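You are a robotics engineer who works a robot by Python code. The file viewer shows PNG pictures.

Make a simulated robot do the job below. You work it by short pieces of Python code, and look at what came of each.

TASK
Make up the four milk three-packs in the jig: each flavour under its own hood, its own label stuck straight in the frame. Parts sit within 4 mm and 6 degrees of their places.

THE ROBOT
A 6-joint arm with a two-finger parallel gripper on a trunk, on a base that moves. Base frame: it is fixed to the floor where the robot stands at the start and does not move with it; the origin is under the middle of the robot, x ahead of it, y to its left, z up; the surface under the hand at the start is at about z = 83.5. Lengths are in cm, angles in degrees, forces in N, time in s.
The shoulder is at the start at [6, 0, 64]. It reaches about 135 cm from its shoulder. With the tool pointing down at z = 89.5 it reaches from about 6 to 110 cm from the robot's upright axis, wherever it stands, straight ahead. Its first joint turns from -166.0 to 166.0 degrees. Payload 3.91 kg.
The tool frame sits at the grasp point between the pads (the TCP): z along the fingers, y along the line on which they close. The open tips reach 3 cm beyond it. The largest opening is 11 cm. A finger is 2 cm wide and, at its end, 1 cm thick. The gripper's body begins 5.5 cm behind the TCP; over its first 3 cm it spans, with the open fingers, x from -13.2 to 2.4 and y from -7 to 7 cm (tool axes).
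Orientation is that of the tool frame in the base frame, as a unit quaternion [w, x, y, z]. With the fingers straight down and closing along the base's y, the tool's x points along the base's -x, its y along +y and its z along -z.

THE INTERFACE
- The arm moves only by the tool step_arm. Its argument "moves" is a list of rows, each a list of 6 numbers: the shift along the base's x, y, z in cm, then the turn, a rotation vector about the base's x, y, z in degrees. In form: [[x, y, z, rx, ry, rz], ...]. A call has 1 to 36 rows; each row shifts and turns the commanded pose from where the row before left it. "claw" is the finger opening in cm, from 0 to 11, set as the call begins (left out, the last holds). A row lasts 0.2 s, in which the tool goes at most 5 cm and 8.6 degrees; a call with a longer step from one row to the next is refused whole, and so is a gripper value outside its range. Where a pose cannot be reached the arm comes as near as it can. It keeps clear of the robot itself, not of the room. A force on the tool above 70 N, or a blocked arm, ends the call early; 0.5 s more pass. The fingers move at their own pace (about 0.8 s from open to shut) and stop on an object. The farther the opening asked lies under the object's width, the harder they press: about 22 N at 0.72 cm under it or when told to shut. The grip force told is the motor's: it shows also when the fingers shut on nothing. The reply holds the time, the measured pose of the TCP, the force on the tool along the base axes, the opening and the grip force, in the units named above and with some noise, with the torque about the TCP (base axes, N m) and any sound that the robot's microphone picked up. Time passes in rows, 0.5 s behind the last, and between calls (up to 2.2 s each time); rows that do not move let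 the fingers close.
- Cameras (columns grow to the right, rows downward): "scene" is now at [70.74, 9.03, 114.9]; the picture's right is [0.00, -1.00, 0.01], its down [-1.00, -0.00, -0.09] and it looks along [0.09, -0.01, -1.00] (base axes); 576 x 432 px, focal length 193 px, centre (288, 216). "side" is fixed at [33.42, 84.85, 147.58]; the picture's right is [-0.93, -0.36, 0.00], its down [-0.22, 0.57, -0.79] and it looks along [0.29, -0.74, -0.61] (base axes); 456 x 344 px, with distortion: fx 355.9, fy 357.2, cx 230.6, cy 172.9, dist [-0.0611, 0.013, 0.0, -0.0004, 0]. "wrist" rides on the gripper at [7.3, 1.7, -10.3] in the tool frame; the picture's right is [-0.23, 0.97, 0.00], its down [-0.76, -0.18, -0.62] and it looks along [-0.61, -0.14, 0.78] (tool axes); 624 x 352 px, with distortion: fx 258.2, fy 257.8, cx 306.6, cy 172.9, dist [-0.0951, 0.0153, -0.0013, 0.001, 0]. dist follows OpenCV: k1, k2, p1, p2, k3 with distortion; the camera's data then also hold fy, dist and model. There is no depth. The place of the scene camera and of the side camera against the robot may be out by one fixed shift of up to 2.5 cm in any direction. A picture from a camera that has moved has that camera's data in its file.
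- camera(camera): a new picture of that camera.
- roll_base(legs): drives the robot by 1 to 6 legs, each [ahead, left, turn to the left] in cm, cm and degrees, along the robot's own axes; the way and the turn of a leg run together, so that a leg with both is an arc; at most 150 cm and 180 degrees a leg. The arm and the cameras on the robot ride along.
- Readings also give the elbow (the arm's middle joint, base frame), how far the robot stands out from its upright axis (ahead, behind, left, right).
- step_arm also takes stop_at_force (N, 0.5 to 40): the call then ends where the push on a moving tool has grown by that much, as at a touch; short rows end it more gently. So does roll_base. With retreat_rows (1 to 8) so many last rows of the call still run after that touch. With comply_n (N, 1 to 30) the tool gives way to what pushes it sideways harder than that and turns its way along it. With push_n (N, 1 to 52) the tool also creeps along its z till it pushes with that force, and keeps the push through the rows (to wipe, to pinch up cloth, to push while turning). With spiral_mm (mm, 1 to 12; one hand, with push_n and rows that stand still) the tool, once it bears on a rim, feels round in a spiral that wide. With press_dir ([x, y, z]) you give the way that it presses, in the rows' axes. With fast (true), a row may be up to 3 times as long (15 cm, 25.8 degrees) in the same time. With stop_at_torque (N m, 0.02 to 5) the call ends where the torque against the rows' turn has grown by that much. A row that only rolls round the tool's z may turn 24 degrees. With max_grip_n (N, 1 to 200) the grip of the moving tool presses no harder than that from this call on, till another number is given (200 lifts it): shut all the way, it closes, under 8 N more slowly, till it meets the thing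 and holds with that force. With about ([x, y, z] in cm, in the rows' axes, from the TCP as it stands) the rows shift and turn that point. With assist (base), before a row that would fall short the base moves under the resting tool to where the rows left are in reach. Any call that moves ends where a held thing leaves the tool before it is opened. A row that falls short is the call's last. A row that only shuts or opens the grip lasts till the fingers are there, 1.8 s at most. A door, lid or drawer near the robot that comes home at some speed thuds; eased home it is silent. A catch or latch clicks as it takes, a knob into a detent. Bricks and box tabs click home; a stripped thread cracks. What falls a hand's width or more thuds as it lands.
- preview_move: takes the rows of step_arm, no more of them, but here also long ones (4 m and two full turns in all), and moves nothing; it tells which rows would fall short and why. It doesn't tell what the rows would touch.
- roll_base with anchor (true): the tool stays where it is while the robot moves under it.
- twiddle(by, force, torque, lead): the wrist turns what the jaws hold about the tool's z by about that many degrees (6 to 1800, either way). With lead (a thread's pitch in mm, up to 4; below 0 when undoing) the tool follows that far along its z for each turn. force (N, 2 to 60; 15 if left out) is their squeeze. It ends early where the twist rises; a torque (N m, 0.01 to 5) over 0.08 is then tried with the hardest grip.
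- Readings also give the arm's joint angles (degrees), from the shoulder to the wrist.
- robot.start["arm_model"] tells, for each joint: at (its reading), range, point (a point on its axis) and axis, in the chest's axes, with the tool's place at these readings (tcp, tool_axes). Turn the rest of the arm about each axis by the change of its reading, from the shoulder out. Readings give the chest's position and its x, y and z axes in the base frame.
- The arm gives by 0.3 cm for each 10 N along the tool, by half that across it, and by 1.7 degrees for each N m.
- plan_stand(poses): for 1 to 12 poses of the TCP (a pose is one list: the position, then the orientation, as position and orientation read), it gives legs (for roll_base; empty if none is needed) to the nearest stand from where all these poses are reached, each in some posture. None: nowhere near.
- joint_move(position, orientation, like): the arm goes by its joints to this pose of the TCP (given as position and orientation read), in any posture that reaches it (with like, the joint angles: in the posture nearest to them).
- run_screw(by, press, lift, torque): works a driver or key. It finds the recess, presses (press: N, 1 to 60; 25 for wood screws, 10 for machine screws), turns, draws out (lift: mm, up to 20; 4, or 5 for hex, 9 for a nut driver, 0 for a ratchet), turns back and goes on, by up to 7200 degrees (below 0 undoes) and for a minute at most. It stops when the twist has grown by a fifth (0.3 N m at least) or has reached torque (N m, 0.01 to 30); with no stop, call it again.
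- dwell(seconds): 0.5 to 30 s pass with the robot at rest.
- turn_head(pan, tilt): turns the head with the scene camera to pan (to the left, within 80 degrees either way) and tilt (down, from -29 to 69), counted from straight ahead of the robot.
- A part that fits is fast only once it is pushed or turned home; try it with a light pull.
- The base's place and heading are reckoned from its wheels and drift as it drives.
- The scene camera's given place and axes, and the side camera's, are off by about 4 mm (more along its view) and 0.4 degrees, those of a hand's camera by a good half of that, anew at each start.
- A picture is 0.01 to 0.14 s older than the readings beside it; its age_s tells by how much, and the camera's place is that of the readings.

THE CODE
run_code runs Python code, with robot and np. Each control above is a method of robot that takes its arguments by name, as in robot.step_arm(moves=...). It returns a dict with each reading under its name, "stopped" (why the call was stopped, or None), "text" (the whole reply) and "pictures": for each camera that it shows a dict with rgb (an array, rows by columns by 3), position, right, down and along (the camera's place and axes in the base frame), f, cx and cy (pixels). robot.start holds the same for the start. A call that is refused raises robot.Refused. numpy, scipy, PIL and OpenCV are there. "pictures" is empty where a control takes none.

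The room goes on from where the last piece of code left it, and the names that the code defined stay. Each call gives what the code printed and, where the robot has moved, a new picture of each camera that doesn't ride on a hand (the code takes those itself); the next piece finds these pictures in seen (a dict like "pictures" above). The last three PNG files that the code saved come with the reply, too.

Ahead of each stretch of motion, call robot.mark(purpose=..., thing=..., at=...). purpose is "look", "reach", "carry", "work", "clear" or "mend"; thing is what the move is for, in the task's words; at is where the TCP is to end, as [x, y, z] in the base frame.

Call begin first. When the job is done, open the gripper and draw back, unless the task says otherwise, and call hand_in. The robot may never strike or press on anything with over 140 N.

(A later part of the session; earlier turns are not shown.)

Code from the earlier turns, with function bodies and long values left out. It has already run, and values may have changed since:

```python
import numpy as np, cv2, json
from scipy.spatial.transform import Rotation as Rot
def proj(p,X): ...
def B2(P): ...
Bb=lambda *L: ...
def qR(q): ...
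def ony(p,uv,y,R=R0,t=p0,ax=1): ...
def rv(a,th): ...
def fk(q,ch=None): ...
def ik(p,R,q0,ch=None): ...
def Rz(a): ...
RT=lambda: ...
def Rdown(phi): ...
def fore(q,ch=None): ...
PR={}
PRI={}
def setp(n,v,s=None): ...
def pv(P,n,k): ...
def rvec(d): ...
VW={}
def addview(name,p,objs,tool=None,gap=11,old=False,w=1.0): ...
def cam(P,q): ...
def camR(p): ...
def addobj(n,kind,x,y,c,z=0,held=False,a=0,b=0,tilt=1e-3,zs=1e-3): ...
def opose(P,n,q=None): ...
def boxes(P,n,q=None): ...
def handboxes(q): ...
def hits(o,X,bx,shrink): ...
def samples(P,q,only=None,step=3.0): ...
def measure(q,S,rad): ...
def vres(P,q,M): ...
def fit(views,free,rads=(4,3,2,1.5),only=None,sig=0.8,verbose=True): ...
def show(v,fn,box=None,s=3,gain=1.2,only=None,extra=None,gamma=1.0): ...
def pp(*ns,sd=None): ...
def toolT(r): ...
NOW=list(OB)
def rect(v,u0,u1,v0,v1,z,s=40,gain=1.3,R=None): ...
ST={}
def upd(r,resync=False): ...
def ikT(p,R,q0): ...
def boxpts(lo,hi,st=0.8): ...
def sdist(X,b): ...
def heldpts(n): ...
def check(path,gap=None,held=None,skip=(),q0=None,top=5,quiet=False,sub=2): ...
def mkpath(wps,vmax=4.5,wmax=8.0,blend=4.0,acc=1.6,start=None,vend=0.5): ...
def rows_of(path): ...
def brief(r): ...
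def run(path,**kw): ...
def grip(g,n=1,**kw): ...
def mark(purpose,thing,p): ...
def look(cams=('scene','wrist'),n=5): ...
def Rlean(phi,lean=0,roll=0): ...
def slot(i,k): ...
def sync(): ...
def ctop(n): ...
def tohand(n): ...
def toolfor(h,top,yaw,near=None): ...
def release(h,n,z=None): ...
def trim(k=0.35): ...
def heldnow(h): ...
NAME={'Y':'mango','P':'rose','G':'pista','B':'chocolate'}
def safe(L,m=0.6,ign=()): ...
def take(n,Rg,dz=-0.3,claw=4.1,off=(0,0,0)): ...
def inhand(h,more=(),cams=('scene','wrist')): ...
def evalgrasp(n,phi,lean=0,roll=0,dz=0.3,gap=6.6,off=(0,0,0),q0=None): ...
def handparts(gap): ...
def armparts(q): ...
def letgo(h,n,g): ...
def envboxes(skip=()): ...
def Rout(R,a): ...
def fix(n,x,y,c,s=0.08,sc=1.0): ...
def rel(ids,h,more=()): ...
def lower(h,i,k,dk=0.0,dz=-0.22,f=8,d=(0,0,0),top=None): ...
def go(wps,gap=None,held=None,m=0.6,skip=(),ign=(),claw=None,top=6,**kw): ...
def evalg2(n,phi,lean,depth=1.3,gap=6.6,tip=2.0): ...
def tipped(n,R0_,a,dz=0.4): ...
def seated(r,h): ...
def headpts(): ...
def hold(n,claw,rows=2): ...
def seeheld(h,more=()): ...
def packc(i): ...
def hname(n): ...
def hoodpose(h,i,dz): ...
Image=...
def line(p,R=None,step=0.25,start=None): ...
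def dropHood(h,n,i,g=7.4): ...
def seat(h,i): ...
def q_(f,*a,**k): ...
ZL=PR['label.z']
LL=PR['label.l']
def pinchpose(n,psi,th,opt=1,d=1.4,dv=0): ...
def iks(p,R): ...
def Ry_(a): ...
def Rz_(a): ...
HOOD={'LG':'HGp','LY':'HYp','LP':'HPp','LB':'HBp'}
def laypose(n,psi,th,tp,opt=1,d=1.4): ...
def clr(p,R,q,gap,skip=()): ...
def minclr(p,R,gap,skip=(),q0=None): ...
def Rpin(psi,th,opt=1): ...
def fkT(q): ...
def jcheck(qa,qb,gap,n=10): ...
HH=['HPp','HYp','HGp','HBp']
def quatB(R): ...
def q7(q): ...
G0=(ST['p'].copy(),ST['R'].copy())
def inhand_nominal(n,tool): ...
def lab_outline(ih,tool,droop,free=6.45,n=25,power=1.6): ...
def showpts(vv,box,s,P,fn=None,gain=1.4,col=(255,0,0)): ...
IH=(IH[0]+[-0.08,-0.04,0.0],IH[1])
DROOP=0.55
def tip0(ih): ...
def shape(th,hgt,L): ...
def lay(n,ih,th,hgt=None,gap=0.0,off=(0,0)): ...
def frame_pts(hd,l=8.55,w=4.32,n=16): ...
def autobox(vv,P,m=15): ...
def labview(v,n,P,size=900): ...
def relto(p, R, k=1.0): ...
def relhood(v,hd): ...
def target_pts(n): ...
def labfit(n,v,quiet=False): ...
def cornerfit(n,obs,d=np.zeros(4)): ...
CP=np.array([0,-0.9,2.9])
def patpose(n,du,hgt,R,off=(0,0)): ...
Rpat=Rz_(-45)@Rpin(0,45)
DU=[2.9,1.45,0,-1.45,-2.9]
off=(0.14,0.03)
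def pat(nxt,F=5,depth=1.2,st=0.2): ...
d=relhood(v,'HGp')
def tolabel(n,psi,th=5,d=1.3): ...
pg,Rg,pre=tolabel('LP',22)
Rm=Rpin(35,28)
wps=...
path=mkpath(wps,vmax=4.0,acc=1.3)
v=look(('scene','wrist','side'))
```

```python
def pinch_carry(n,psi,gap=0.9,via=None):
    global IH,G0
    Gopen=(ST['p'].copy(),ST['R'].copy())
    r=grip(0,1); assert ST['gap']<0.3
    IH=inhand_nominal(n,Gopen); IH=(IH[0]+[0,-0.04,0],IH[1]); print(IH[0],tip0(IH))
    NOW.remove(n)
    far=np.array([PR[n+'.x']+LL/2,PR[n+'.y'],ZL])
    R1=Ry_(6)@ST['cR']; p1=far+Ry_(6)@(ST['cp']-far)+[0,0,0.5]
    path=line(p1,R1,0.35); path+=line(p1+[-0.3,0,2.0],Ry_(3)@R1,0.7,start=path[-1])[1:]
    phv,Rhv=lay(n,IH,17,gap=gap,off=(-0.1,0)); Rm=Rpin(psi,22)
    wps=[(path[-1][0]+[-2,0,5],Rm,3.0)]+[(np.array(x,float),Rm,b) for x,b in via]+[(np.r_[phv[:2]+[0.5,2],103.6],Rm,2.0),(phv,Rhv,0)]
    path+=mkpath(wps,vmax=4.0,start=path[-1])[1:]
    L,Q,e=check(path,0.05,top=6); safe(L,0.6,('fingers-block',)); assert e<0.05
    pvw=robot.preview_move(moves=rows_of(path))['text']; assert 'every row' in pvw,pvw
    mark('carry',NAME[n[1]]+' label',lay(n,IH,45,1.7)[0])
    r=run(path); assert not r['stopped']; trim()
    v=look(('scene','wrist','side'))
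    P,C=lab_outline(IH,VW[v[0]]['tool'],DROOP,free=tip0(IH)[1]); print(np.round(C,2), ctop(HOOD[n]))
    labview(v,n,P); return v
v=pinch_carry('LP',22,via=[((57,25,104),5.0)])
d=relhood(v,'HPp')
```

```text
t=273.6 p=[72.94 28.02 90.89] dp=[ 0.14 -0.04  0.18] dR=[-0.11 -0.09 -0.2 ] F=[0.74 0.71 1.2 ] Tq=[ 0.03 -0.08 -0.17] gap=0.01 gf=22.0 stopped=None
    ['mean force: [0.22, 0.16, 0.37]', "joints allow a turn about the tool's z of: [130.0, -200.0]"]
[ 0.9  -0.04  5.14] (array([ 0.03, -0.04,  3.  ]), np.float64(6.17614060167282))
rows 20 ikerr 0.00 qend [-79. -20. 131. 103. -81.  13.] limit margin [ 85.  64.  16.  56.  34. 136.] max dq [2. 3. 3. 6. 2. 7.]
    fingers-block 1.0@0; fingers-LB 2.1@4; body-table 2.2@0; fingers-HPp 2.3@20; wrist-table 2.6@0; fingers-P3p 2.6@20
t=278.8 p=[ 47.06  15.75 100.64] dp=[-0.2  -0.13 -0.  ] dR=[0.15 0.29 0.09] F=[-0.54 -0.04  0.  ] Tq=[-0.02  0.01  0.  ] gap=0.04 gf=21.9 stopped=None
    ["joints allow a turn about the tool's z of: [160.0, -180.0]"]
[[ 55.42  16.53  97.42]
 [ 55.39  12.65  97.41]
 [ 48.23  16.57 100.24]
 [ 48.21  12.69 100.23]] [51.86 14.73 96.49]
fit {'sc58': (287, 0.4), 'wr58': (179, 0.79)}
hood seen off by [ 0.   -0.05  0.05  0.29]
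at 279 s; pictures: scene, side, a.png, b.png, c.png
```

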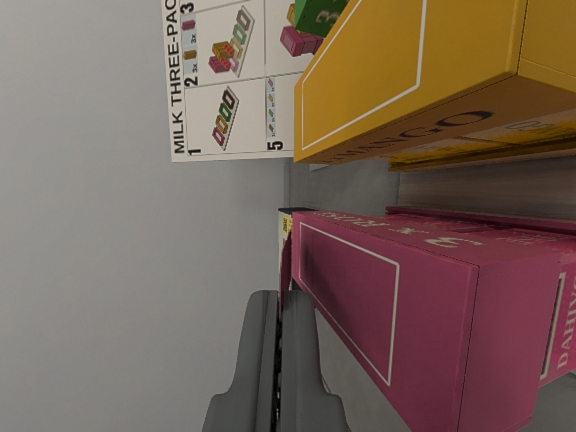

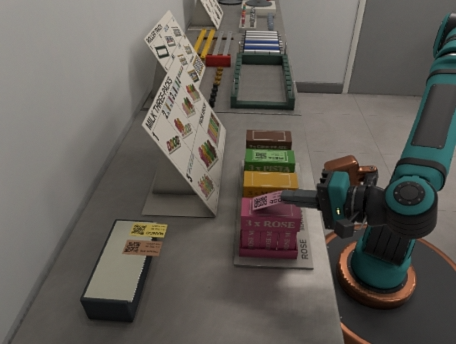

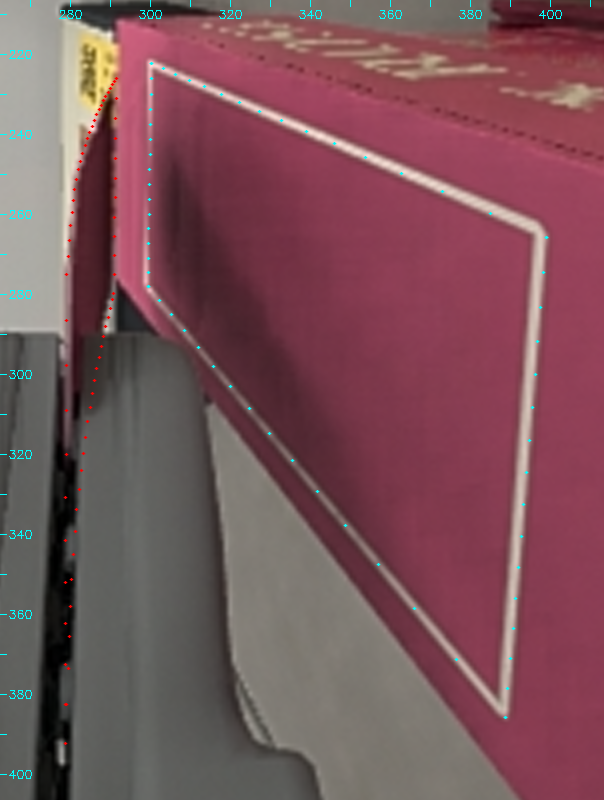

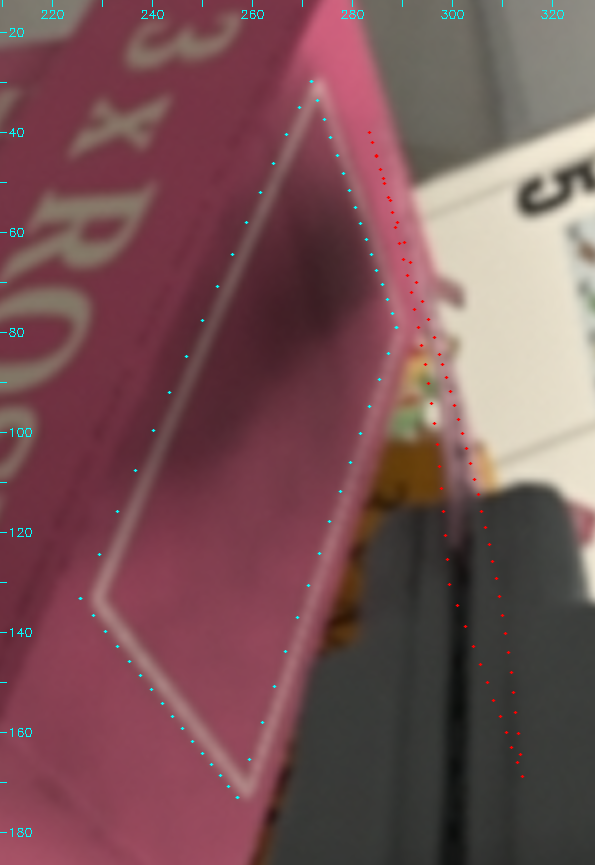

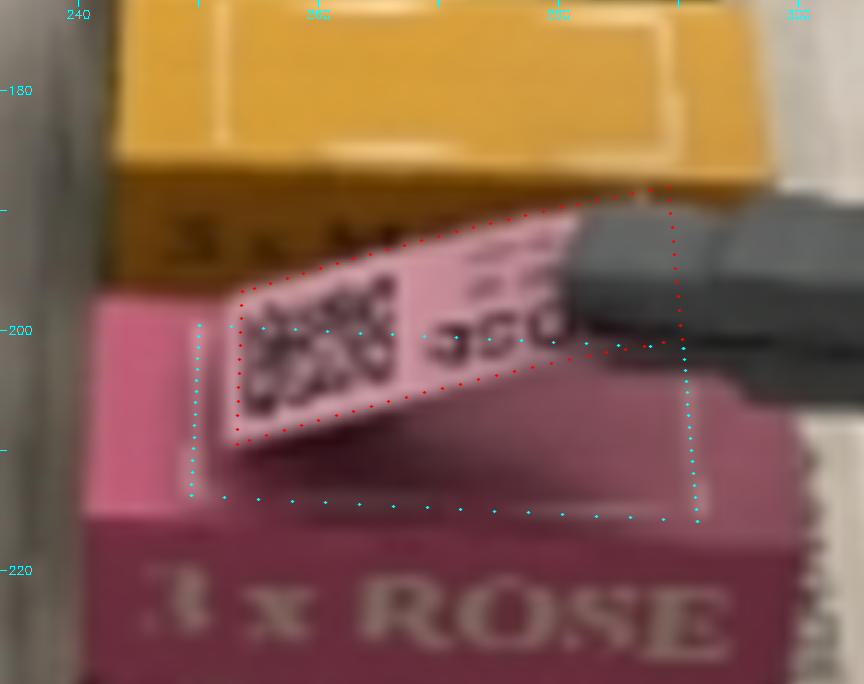

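```python
from scipy import ndimage as ndi
def sample(vv,X):
    uv=np.asarray(proj(cam(PR,VW[vv]),X.reshape(-1,3)))[:,:2]; im=np.asarray(VW[vv]['rgb'],np.float32)
    return np.stack([ndi.map_coordinates(im[...,k],[uv[:,1],uv[:,0]],order=3,mode='nearest') for k in range(3)],-1).reshape(X.shape)
def surf_held(ih,tool,S,Tt,droop=None):
    droop=DROOP if droop is None else droop
    ct,Rl=ih; p,R=tool; free=tip0(ih)[1]
    s=np.linspace(-1,LL+1,400); sf=np.clip((s-(LL-free))/free,0,None); w=-droop*sf**1.6; dw=np.gradient(w,s)
    x=np.r_[0,np.cumsum(np.sqrt(1-((dw[1:]+dw[:-1])/2)**2)*np.diff(s))]-1-LL/2
    X=np.stack([np.interp(S+LL/2,s,x),Tt,np.interp(S+LL/2,s,w)],-1); return (X@Rl.T+ct)@R.T+p
def ncc(a,b):
    a=a-a.mean(); b=b-b.mean(); return (a*b).sum()/np.sqrt((a*a).sum()*(b*b).sum())
def texshift(n,vref,vv,ih,lo=-1.2):
    S,Tt=np.meshgrid(np.arange(lo,3.55,0.08),np.arange(-1.65,1.66,0.08))
    ref=ndi.gaussian_filter(sample(vref,np.stack([S+PR[n+'.x'],Tt+PR[n+'.y'],0*S+ZL],-1)).mean(-1),1.0)
    f=lambda x:-ncc(ref,ndi.gaussian_filter(sample(vv,surf_held(ih,VW[vv]['tool'],S+x[0],Tt+x[1])).mean(-1),1.0))
    g=[(f((a,b)),a,b) for a in np.arange(-0.5,0.51,0.1) for b in np.arange(-0.5,0.51,0.1)]; _,a,b=min(g)
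    from scipy.optimize import minimize
    s=minimize(f,[a,b],method='Nelder-Mead',options=dict(xatol=0.005,initial_simplex=[[a,b],[a+0.05,b],[a,b+0.05]])); print(n,vref,vv,'print shifted by (along,left)',np.round(s.x,2),'ncc',round(-s.fun,2)); return s.x
def sidehood(vv,hd):
    old=dict(PR); oldI=dict(PRI)
    for k in 'xy': PRI[hd+'.'+k]=(PR[hd+'.'+k],0.5)
    for k in 'zc': PRI[hd+'.'+k]=(PR[hd+'.'+k],0.001)
    fit([vv],[hd],only=[hd],rads=(2,1.5),verbose=False); d=np.array([PR[hd+'.'+k]-old[hd+'.'+k] for k in 'xy']); PR.update(old); PRI.update(oldI); return np.round(d,2)
IHG=inhand_nominal('LG',G0); IHG=(IHG[0]+[-0.08,-0.04,0],IHG[1])
for ref in ('sc47','si47'): texshift('LG',ref,'si51',IHG); texshift('LG',ref,'si50',IHG)
for ref in ('sc50','sc47','si47'): texshift('LP',ref,v[2],IH)
print({hd:(sidehood('si47',hd),sidehood('si46',hd)) for hd in HH})
```

```text
LG sc47 si51 print shifted by (along,left) [-0.05 -0.15] ncc 0.76
LG sc47 si50 print shifted by (along,left) [-0.16 -0.04] ncc 0.86
LG si47 si51 print shifted by (along,left) [ 0.14 -0.07] ncc 0.85
LG si47 si50 print shifted by (along,left) [0.02 0.01] ncc 0.92
LP sc50 si58 print shifted by (along,left) [0.1  0.01] ncc 0.79
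LP sc47 si58 print shifted by (along,left) [0.08 0.04] ncc 0.86
LP si47 si58 print shifted by (along,left) [0.28 0.09] ncc 0.88
{'HPp': (array([-0.04, -0.07]), array([-0.04, -0.07])), 'HYp': (array([0.02, 0.  ]), array([0.02, 0.03])), 'HGp': (array([0.  , 0.03]), array([0., 0.])), 'HBp': (array([-0.01,  0.02]), array([0., 0.]))}
at 279 s; pictures: none, as the robot has not moved
```

```python
IH=(IH[0]+0.13*IH[1][:,0],IH[1])
P,C=lab_outline(IH,VW[v[0]]['tool'],0.5,free=tip0(IH)[1])
a=showpts(v[0],(270,215,310,295),10,None,gain=1.6); b=showpts(v[0],(270,215,310,295),10,C,gain=1.6); Image.fromarray(np.hstack([a,b])).save('a.png')
a=showpts(v[1],(270,25,310,105),10,None,gain=1.6); b=showpts(v[1],(270,25,310,105),10,C,gain=1.6); Image.fromarray(np.hstack([a,b])).save('b.png')
P2,C2=lab_outline(IHG,VW['sc51']['tool'],0.55)
a=showpts('sc51',(270,215,310,295),10,None,gain=1.6); b=showpts('sc51',(270,215,310,295),10,C2,gain=1.6); Image.fromarray(np.hstack([a,b])).save('c.png')
for vv in v[:2]: print(np.round(np.asarray(proj(cam(PR,VW[vv]),C[:2]))[:,:2],1))
print(np.round(np.asarray(proj(cam(PR,VW['sc51']),C2[:2]))[:,:2],1))
```

```text
[[290.3 279.1]
 [290.8 225.8]]
[[284.   38.7]
 [298.   83.1]]
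[[291.3 274.9]
 [292.  223.3]]
at 279 s; pictures: a.png, b.png, c.png
```

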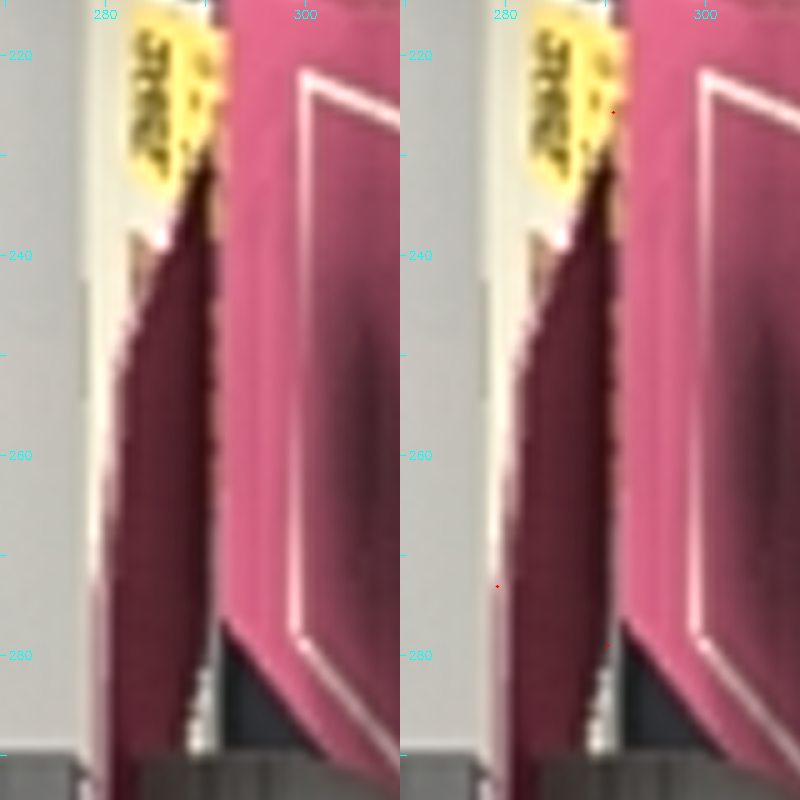

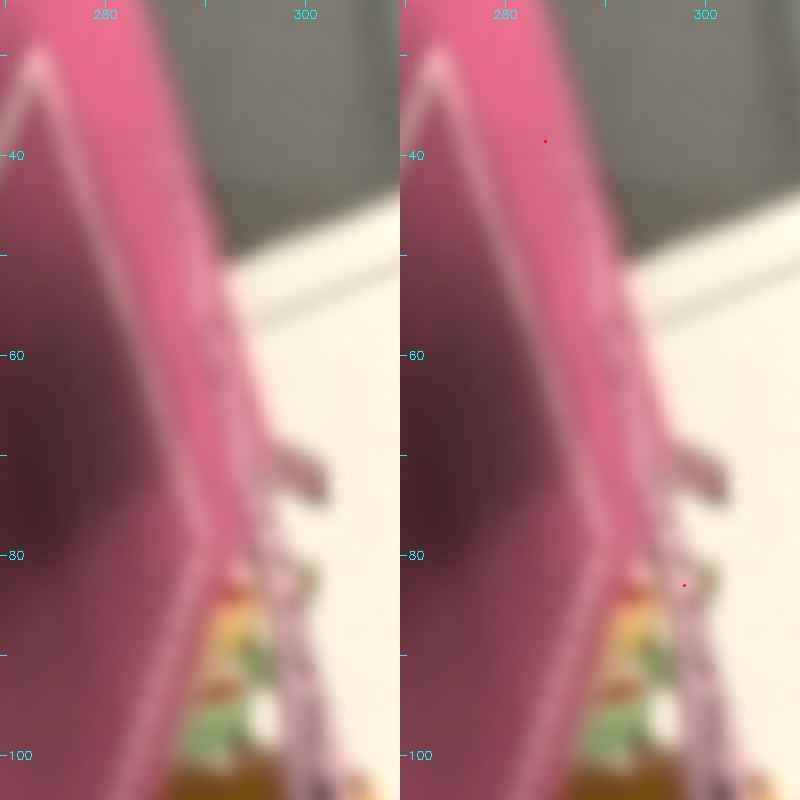

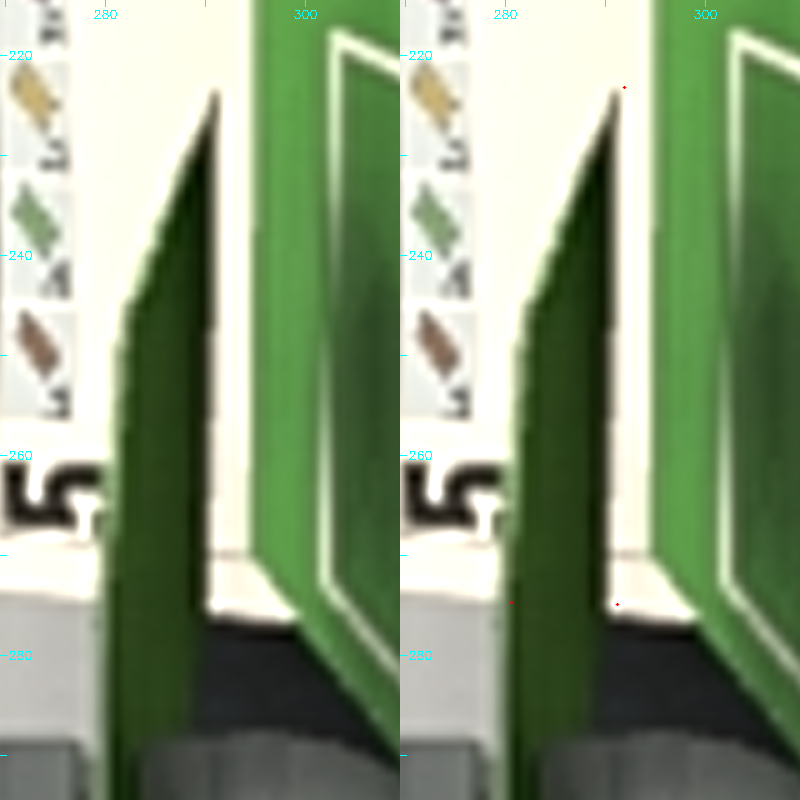

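```python
IH=(IH[0]+0.07*IH[1][:,1],IH[1]); DROOP=0.5
off=np.array([-0.1,-0.06])
def faredge(n,d=np.zeros(4)):
    P,C=lab_outline(IH,(ST['p'],ST['R']),DROOP,free=tip0(IH)[1]); hd=HOOD[n]
    t=np.ravel(ctop(hd))+d[:3]+Rz_(PR[hd+'.c'])@[LL/2,0,0]; e=C[:2].mean(0)-t; nr=C[2:].mean(0)
    print('far edge off',np.round(e,2),'yaw',round(np.degrees(np.arctan2(C[:2,1].mean()-nr[1],C[:2,0].mean()-nr[0]))-PR[hd+'.c'],2),'tilt',round(C[0,2]-C[1,2],2)); return e
faredge('LP',d)
p1,R1=relto(*lay('LP',IH,17,gap=0.35,off=off),0.7)
r=run(line(p1,R1,0.3)); faredge('LP',d)
```

```text
far edge off [-0.18  0.01  0.89] yaw 0.14 tilt 0.01
t=279.6 p=[ 47.14  15.81 100.08] dp=[-0.07 -0.01 -0.01] dR=[ 0.26 -0.11  0.01] F=[-0.49  0.46  0.8 ] Tq=[-0.03 -0.   -0.03] gap=0.04 gf=22.5 stopped=None
    ["joints allow a turn about the tool's z of: [150.0, -180.0]"]
far edge off [-0.07  0.05  0.41] yaw 0.04 tilt 0.01
at 280 s; pictures: scene, side
```

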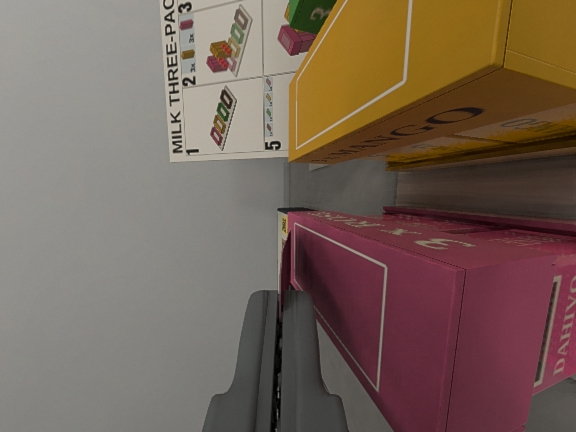

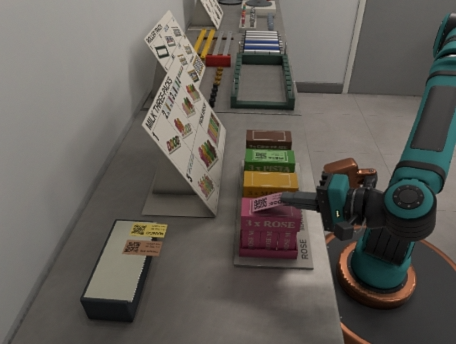

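```python
def laydown(n,d,corr=(0,0)):
    e=ST['cp']-ST['p']
    path=line(ST['cp']+[corr[0],corr[1],-0.62],ST['cR'],0.31); path.append(path[-1])
    dR=ST['cR']@ST['R'].T; w=Rot.from_matrix(dR).as_rotvec()
    steps=[(21,2.1),(26,2.0),(31,1.92),(36,1.84),(41,1.76),(45,1.7)]
    for i,(th,hg) in enumerate(steps):
        p,R=lay(n,IH,th,hg,off=d[:2]); f=0.7 if i<2 else 0.4
        path.append((p+f*e,Rot.from_rotvec(f*w).as_matrix()@R))
    L,Q,er=check(path,0.05,top=3); safe(L,0.3); assert er<0.05
    r=run(path,stop_at_force=5); assert not r['stopped']
    v=look(('scene','wrist','side'))
    print('pose error',ST['p']-lay(n,IH,45,1.7,off=d[:2])[0])
    labview(v,n,target_pts(n)); return v
v=laydown('LP',d,(0,-0.03))
d2=relhood(v,'HPp')
```

```text
rows 10 ikerr 0.00 qend [-72. -19. 122. 130. -78. -13.] limit margin [ 85.  64.  15.  34.  34. 158.] max dq [2. 0. 2. 5. 1. 5.]
    fingers-HPp 0.8@10; fingers-P1p 1.2@10; fingers-P3p 1.3@10
t=282.3 p=[ 47.8   15.78 100.28] dp=[-0.12  0.02 -0.01] dR=[ 0.18 -0.19 -0.18] F=[-1.29 -0.13  0.  ] Tq=[-0.09 -0.05 -0.04] gap=0.04 gf=21.7 stopped=None
    ["joints allow a turn about the tool's z of: [180.0, -150.0]"]
pose error [-0.09  0.02 -0.01]
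fit {'sc59': (264, 0.27), 'wr59': (184, 0.32)}
hood seen off by [0.02 0.03 0.01 0.43]
at 282 s; pictures: scene, side, a.png, b.png, c.png
```

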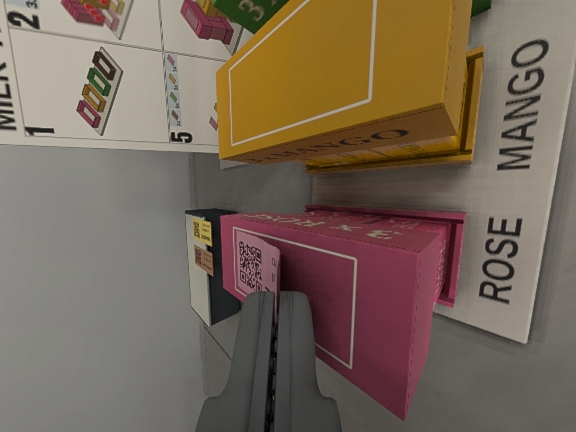

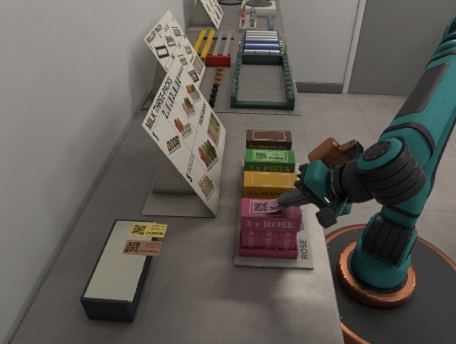

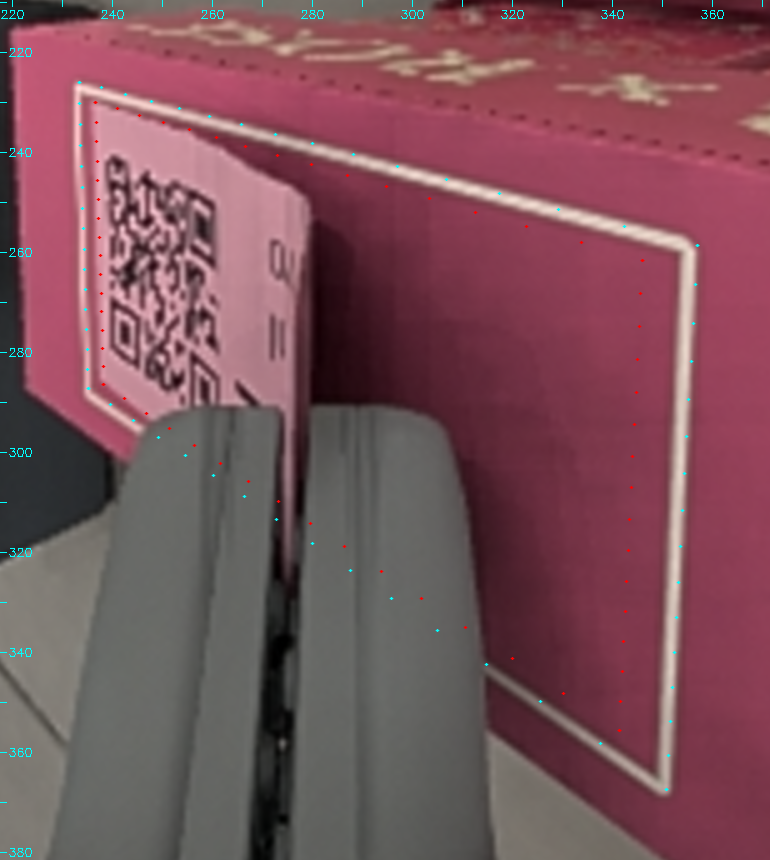

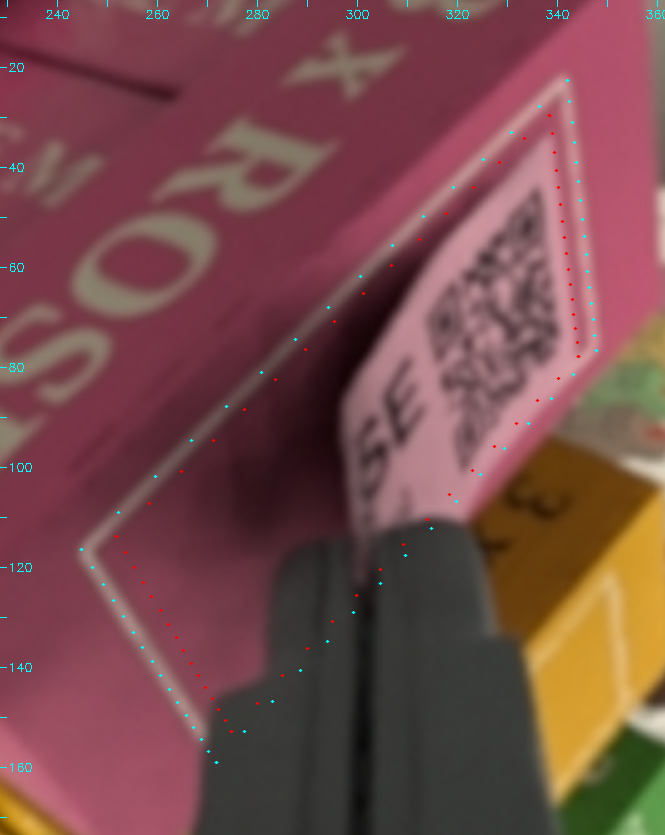

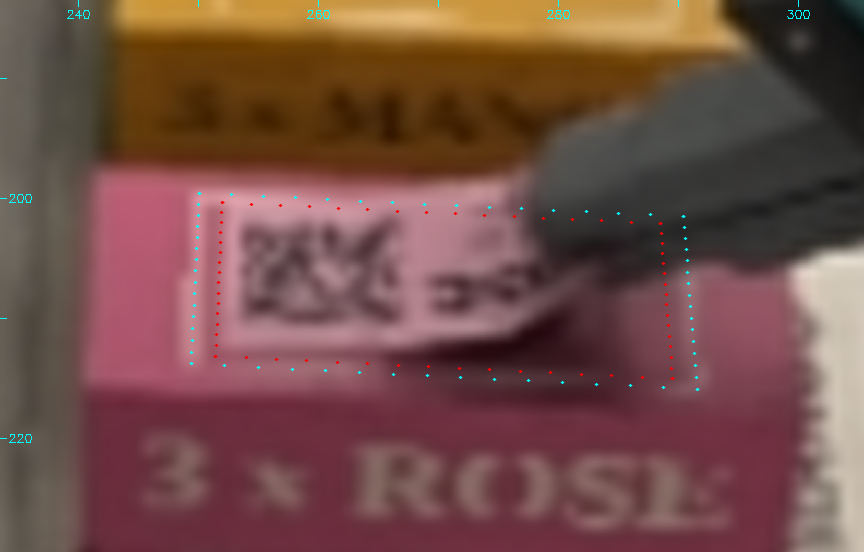

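```python
def letlabel(n,back=2.5):
    mark('clear',NAME[n[1]]+' label',ST['p']+[-back-0.3,0,1.6])
    grip(1.2,1)
    p0,R0=ST['cp'].copy(),ST['cR'].copy()
    wps=[(p0+[-back,0,0.25],R0,0.4),(p0+[-back-0.3,0,1.6],R0,0)]
    path=mkpath(wps,vmax=0.9,acc=0.5,vend=0.3); check(path,1.2,top=3)
    r=run(path); assert not r['stopped']; trim()
    v=look(('scene','wrist','side')); labview(v,n,target_pts(n)); return v
v=letlabel('LP')
```

```text
t=282.9 p=[ 47.84  15.79 100.28] dp=[-0.09  0.03 -0.01] dR=[ 0.31 -0.18 -0.04] F=[ 0.24 -0.6   0.4 ] Tq=[ 0.01 -0.01  0.  ] gap=1.23 gf=0.0 stopped=None
    ['mean force: [0.09, -0.25, 0.08]', "joints allow a turn about the tool's z of: [180.0, -150.0]"]
rows 6 ikerr 0.00 qend [-76. -21. 121. 130. -82. -13.] limit margin [ 88.  63.  25.  34.  33. 159.] max dq [1. 0. 1. 0. 1. 0.]
    fingers-HPp 0.4@0; fingers-P1p 0.8@0; fingers-P3p 1.2@0
t=284.6 p=[ 45.1   15.69 102.03] dp=[-0.03 -0.07  0.14] dR=[ 0.32 -0.23 -0.11] F=[-0.07  0.44 -0.4 ] Tq=[-0.04 -0.02 -0.02] gap=1.23 gf=0.0 stopped=None
    ["joints allow a turn about the tool's z of: [180.0, -160.0]"]
at 285 s; pictures: scene, side, a.png, b.png, c.png
```

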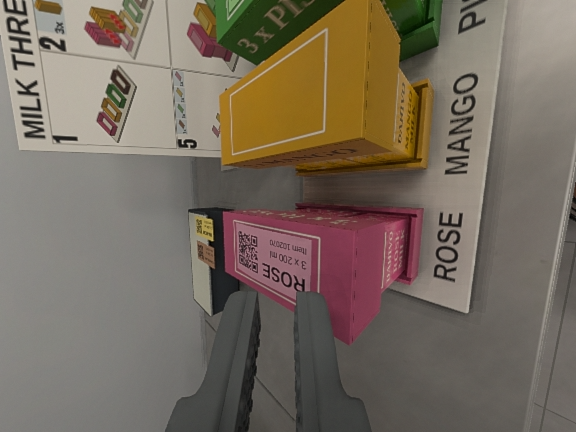

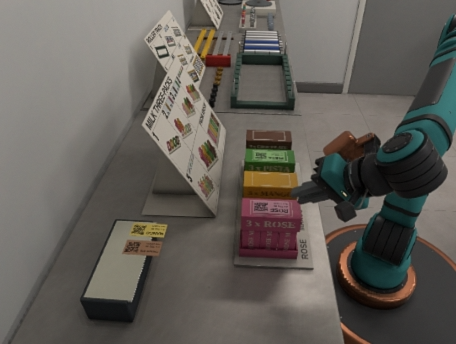

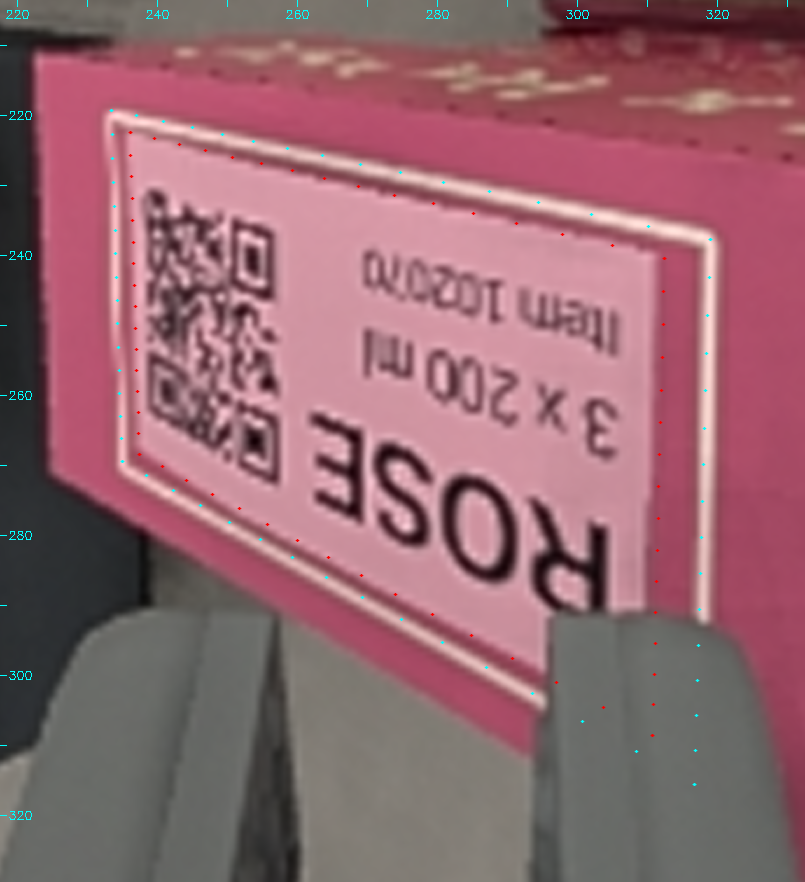

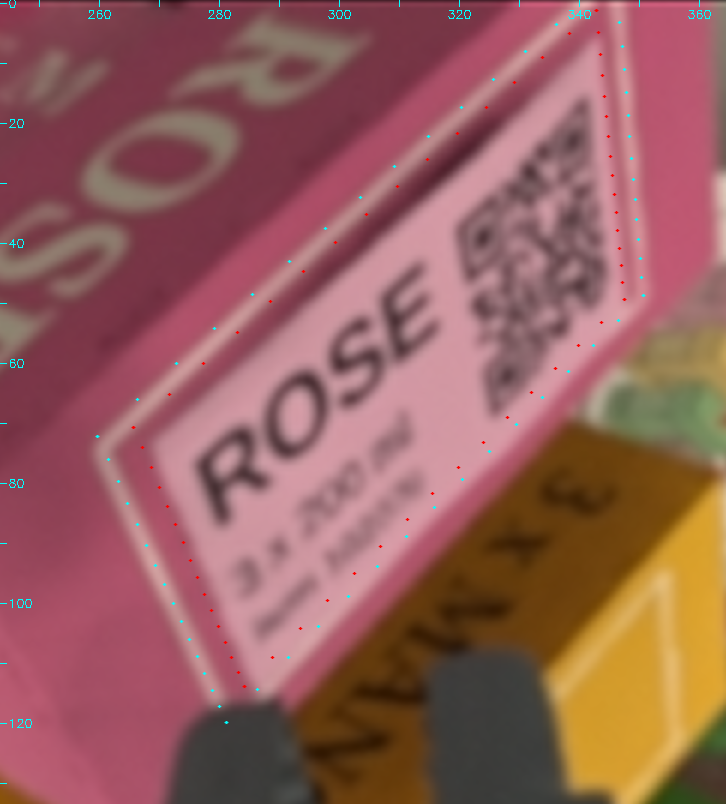

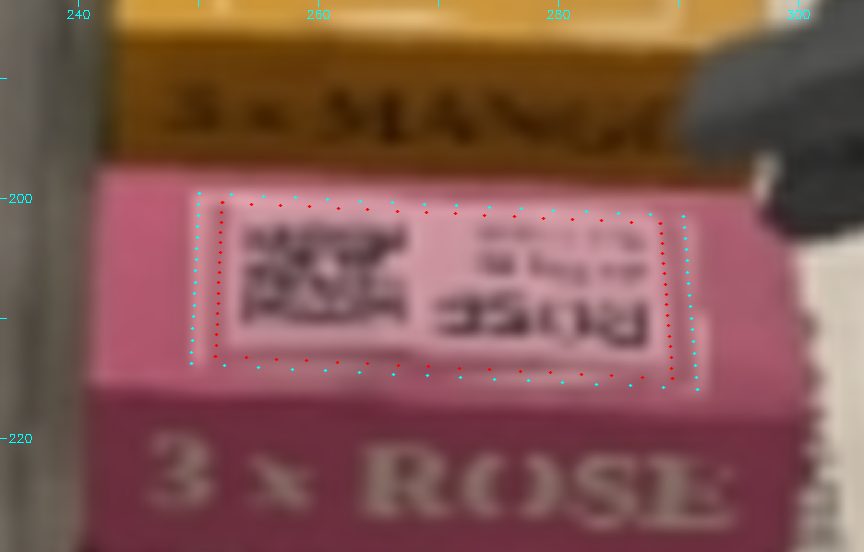

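```python
def patall(n,off=(0,0),R=None):
    R=Rpat if R is None else R
    ps=patpose(n,DU[0],0.7,R,off)
    wps=[(patpose(n,0.5,2.2,R,off),R,1.5),(ps,R,0)]
    mark('work',NAME[n[1]]+' label',patpose(n,DU[-1],0,R,off))
    go(wps,1.2,claw=0,vmax=2.0,m=0.05)
    for k in (1,2,3,4): pat(patpose(n,DU[k],0,R,off),depth=1.4 if k==1 else 1.2)
    pat(None)
    v=look(('scene','wrist','side')); labview(v,n,target_pts(n)); return v
v=patall('LP',(0.05,-0.05))
```

```text
rows 7 ikerr 0.00 qend [-65. -11. 115. 135. -82.  12.] limit margin [ 88.  63.  26.  29.  30. 159.] max dq [2. 2. 1. 1. 1. 5.]
    fingers-HPp 0.2@7; fingers-P2p 0.6@7; fingers-P3p 0.6@7; fingers-P1p 2.2@3; head-HPp 3.3@7; head-P1p 3.6@7
t=286.9 p=[ 53.97  15.78 100.12] dp=[0.15 0.1  0.13] dR=[-0.09 -0.05 -0.21] F=[ 0.9  -0.49 -1.1 ] Tq=[ 0.02 -0.02  0.02] gap=0.0 gf=15.7 stopped=None
    ["joints allow a turn about the tool's z of: [160.0, -180.0]"]
289.5 [53.28 14.39 96.91] None ['a touch in row 6; it went on from row 8']
292.0 [51.81 14.76 97.25] None ['a touch in row 5; it went on from row 7']
294.5 [50.66 14.71 97.28] None ['a touch in row 5; it went on from row 7']
297.1 [48.67 14.61 97.25] None ['a touch in row 6; it went on from row 7']
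299.6 [48.88 14.64 98.62] None ['a touch in row 5; it went on from row 7']
at 300 s; pictures: scene, side, a.png, b.png, c.png
```

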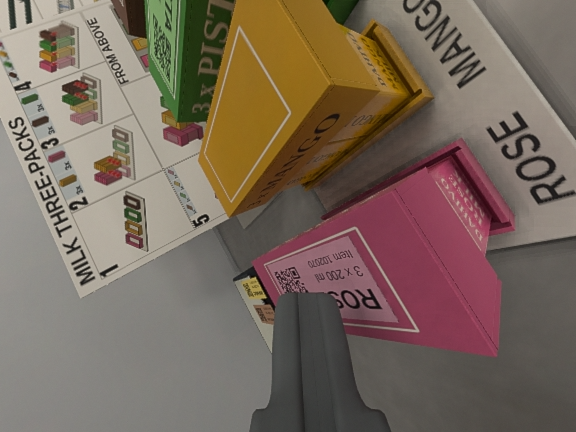

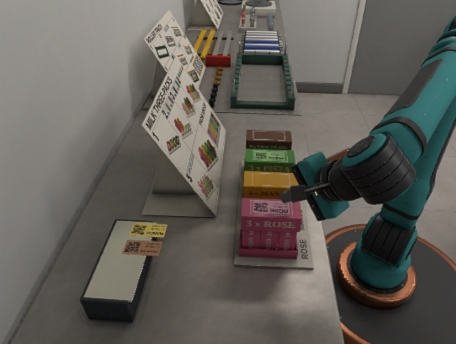

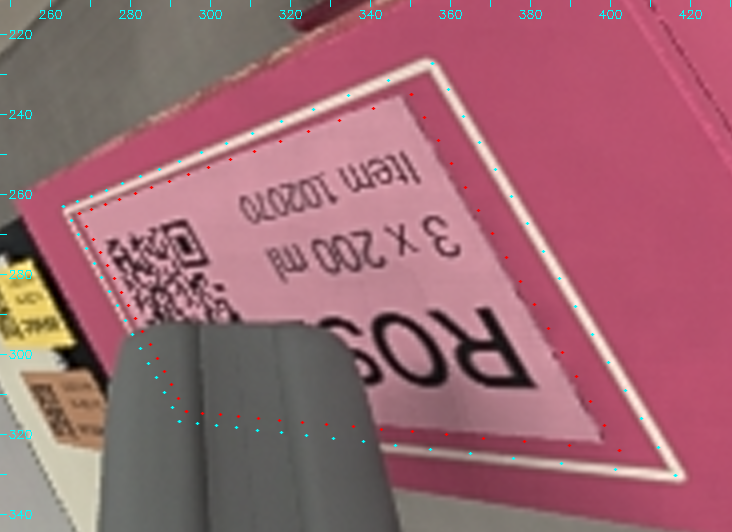

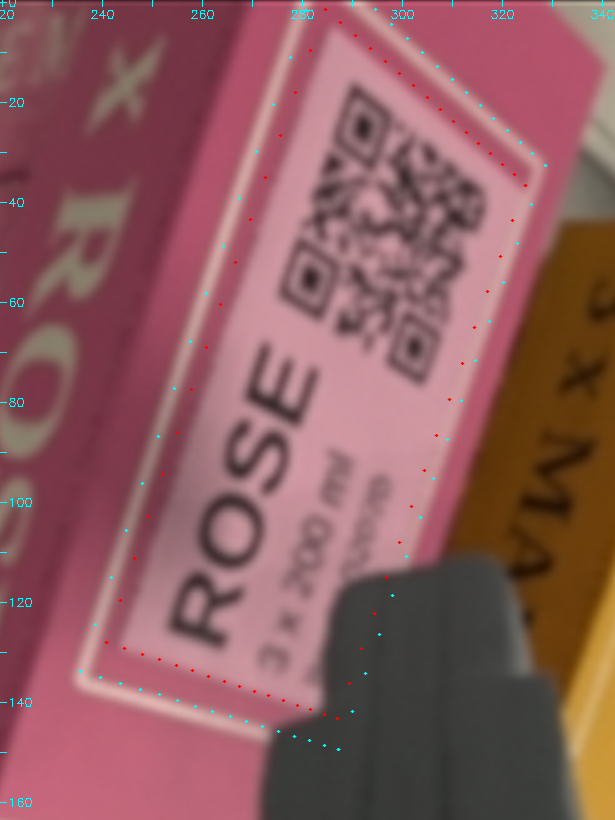

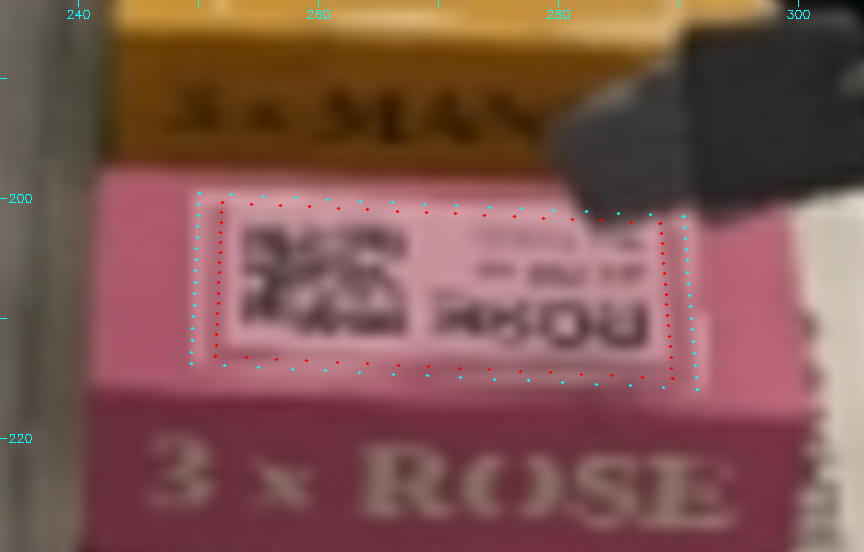

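```python
d=relhood(v,'HPp')
cornerfit('LP',[(v[0],'fr',(267,265)),(v[0],'nr',(347.7,235.3)),(v[0],'nl',(398.3,321.8)),(v[1],'fl',(286.2,4)),(v[1],'fr',(325.8,37)),(v[1],'nl',(243.8,128.5))],d)
pg,Rg,pre=tolabel('LB',34,5,1.2)
wps=[(ST['cp']+[0.5,2,2],ST['cR'],2.0),(np.array([57,25,102.5]),Rpin(38,25),4.0),(np.array([64,28,97.]),Rpin(34,12),3.0),(pre-1.0*Rg[:,2]+[0,0,0.1],Rg,1.5),(pg,Rg,0)]
path=mkpath(wps,vmax=3.5,acc=1.3); check(path,2.6,top=10)
print(robot.preview_move(moves=rows_of(path))['text'])
```

```text
fit {'sc61': (229, 0.43), 'wr61': (163, 0.32)}
hood seen off by [-0.06  0.04  0.04  1.02]
du dv dz yaw [ 0.08 -0.14  0.03 -0.86] res [-1.2 -0.7 -0.2 -1.7  1.3  0.7  0.3 -2.1  0.5 -0.2 -0.6  0.  -0.4]
rows 14 ikerr 0.00 qend [-62.  11. 116.  87. -79.  34.] limit margin [ 90.  69.  30.  28.  25. 138.] max dq [2. 3. 2. 6. 2. 6.]
    fingers-HPp 1.1@0; fingers-block 1.1@14; fingers-LB 1.2@12; fingers-P1p 1.4@0; fingers-P3p 1.7@0; body-table 2.0@14; wrist-table 2.4@14; fingers-LY 2.6@14; head-jig02 2.9@13.5; head-jig00 2.9@13.5
every row is in reach
at 300 s; pictures: scene, side
```

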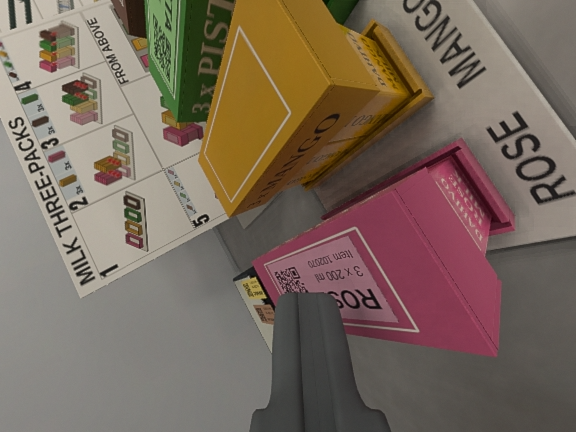

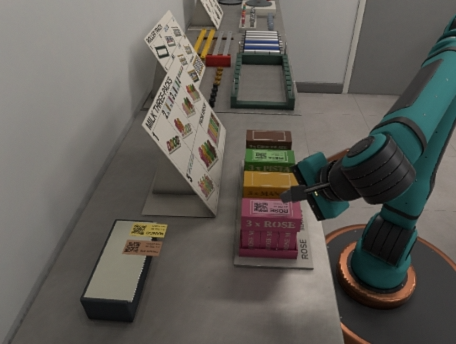

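```python
hp=handparts(2.6)
for vv,fn in (('si57','a.png'),('si47','b.png')):
    p,R=VW[vv]['tool']
    H=np.vstack([np.array(hp[k][0]).reshape(-1,3) for k in ('head','bracket')])@R.T+p
    B_=np.vstack([np.array(hp[k][0]).reshape(-1,3) for k in ('body','cam','camarm')])@R.T+p
    showpts(vv,autobox(vv,np.vstack([H,B_]),20),6,[(H,(0,255,255)),(B_,(255,255,0))],fn)
```

```text
at 300 s; pictures: a.png, b.png
```

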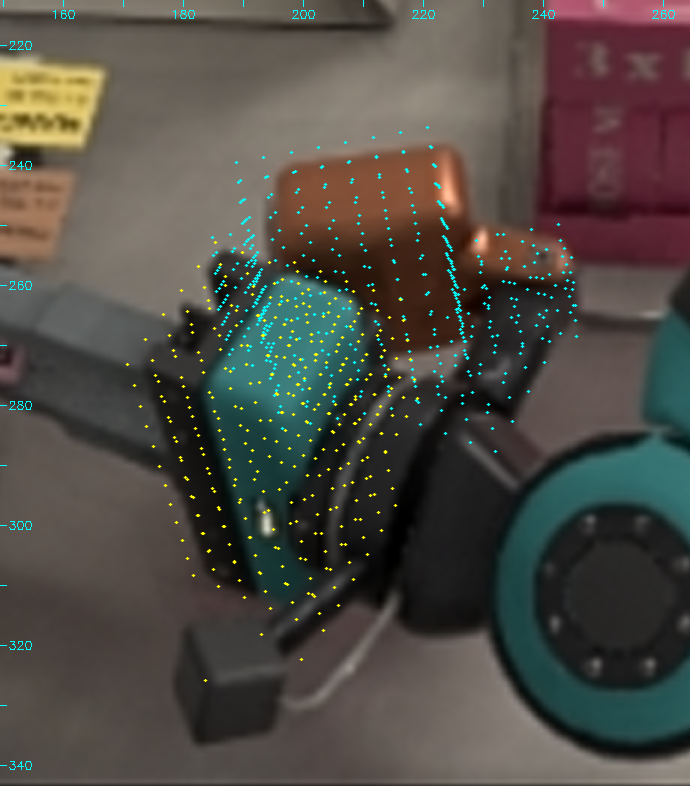

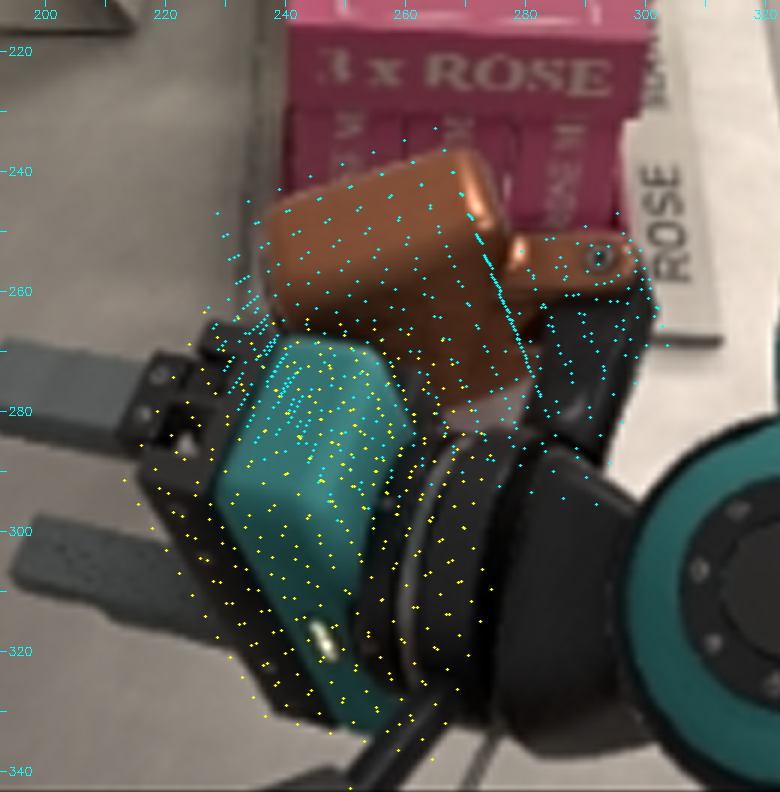

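```python
mark('reach','chocolate label',pg)
go(wps,2.6,claw=2.6,vmax=3.5,acc=1.3)
v=look(('scene','wrist','side')); vpre=v
show(v[0],'a.png',(200,100,380,400),3); show(v[1],'b.png',(220,10,400,220),4); show(v[2],'c.png',(60,184,300,344),4)
print(ST['p']-pg)
```

```text
rows 14 ikerr 0.00 qend [-62.  11. 116.  87. -79.  34.] limit margin [ 90.  69.  30.  28.  25. 138.] max dq [2. 3. 2. 6. 2. 6.]
    fingers-HPp 1.1@0; fingers-block 1.1@14; fingers-LB 1.2@12; fingers-P1p 1.4@0; fingers-P3p 1.7@0; body-table 2.0@14
t=303.2 p=[72.65 23.63 90.54] dp=[-0.26  0.01 -0.11] dR=[-0.14  0.02 -0.02] F=[-0.52 -0.68  0.  ] Tq=[-0.01  0.03 -0.04] gap=2.61 gf=0.0 stopped=None
    ["joints allow a turn about the tool's z of: [130.0, -200.0]"]
[-0.26  0.01 -0.11]
at 303 s; pictures: scene, side, a.png, b.png, c.png
```

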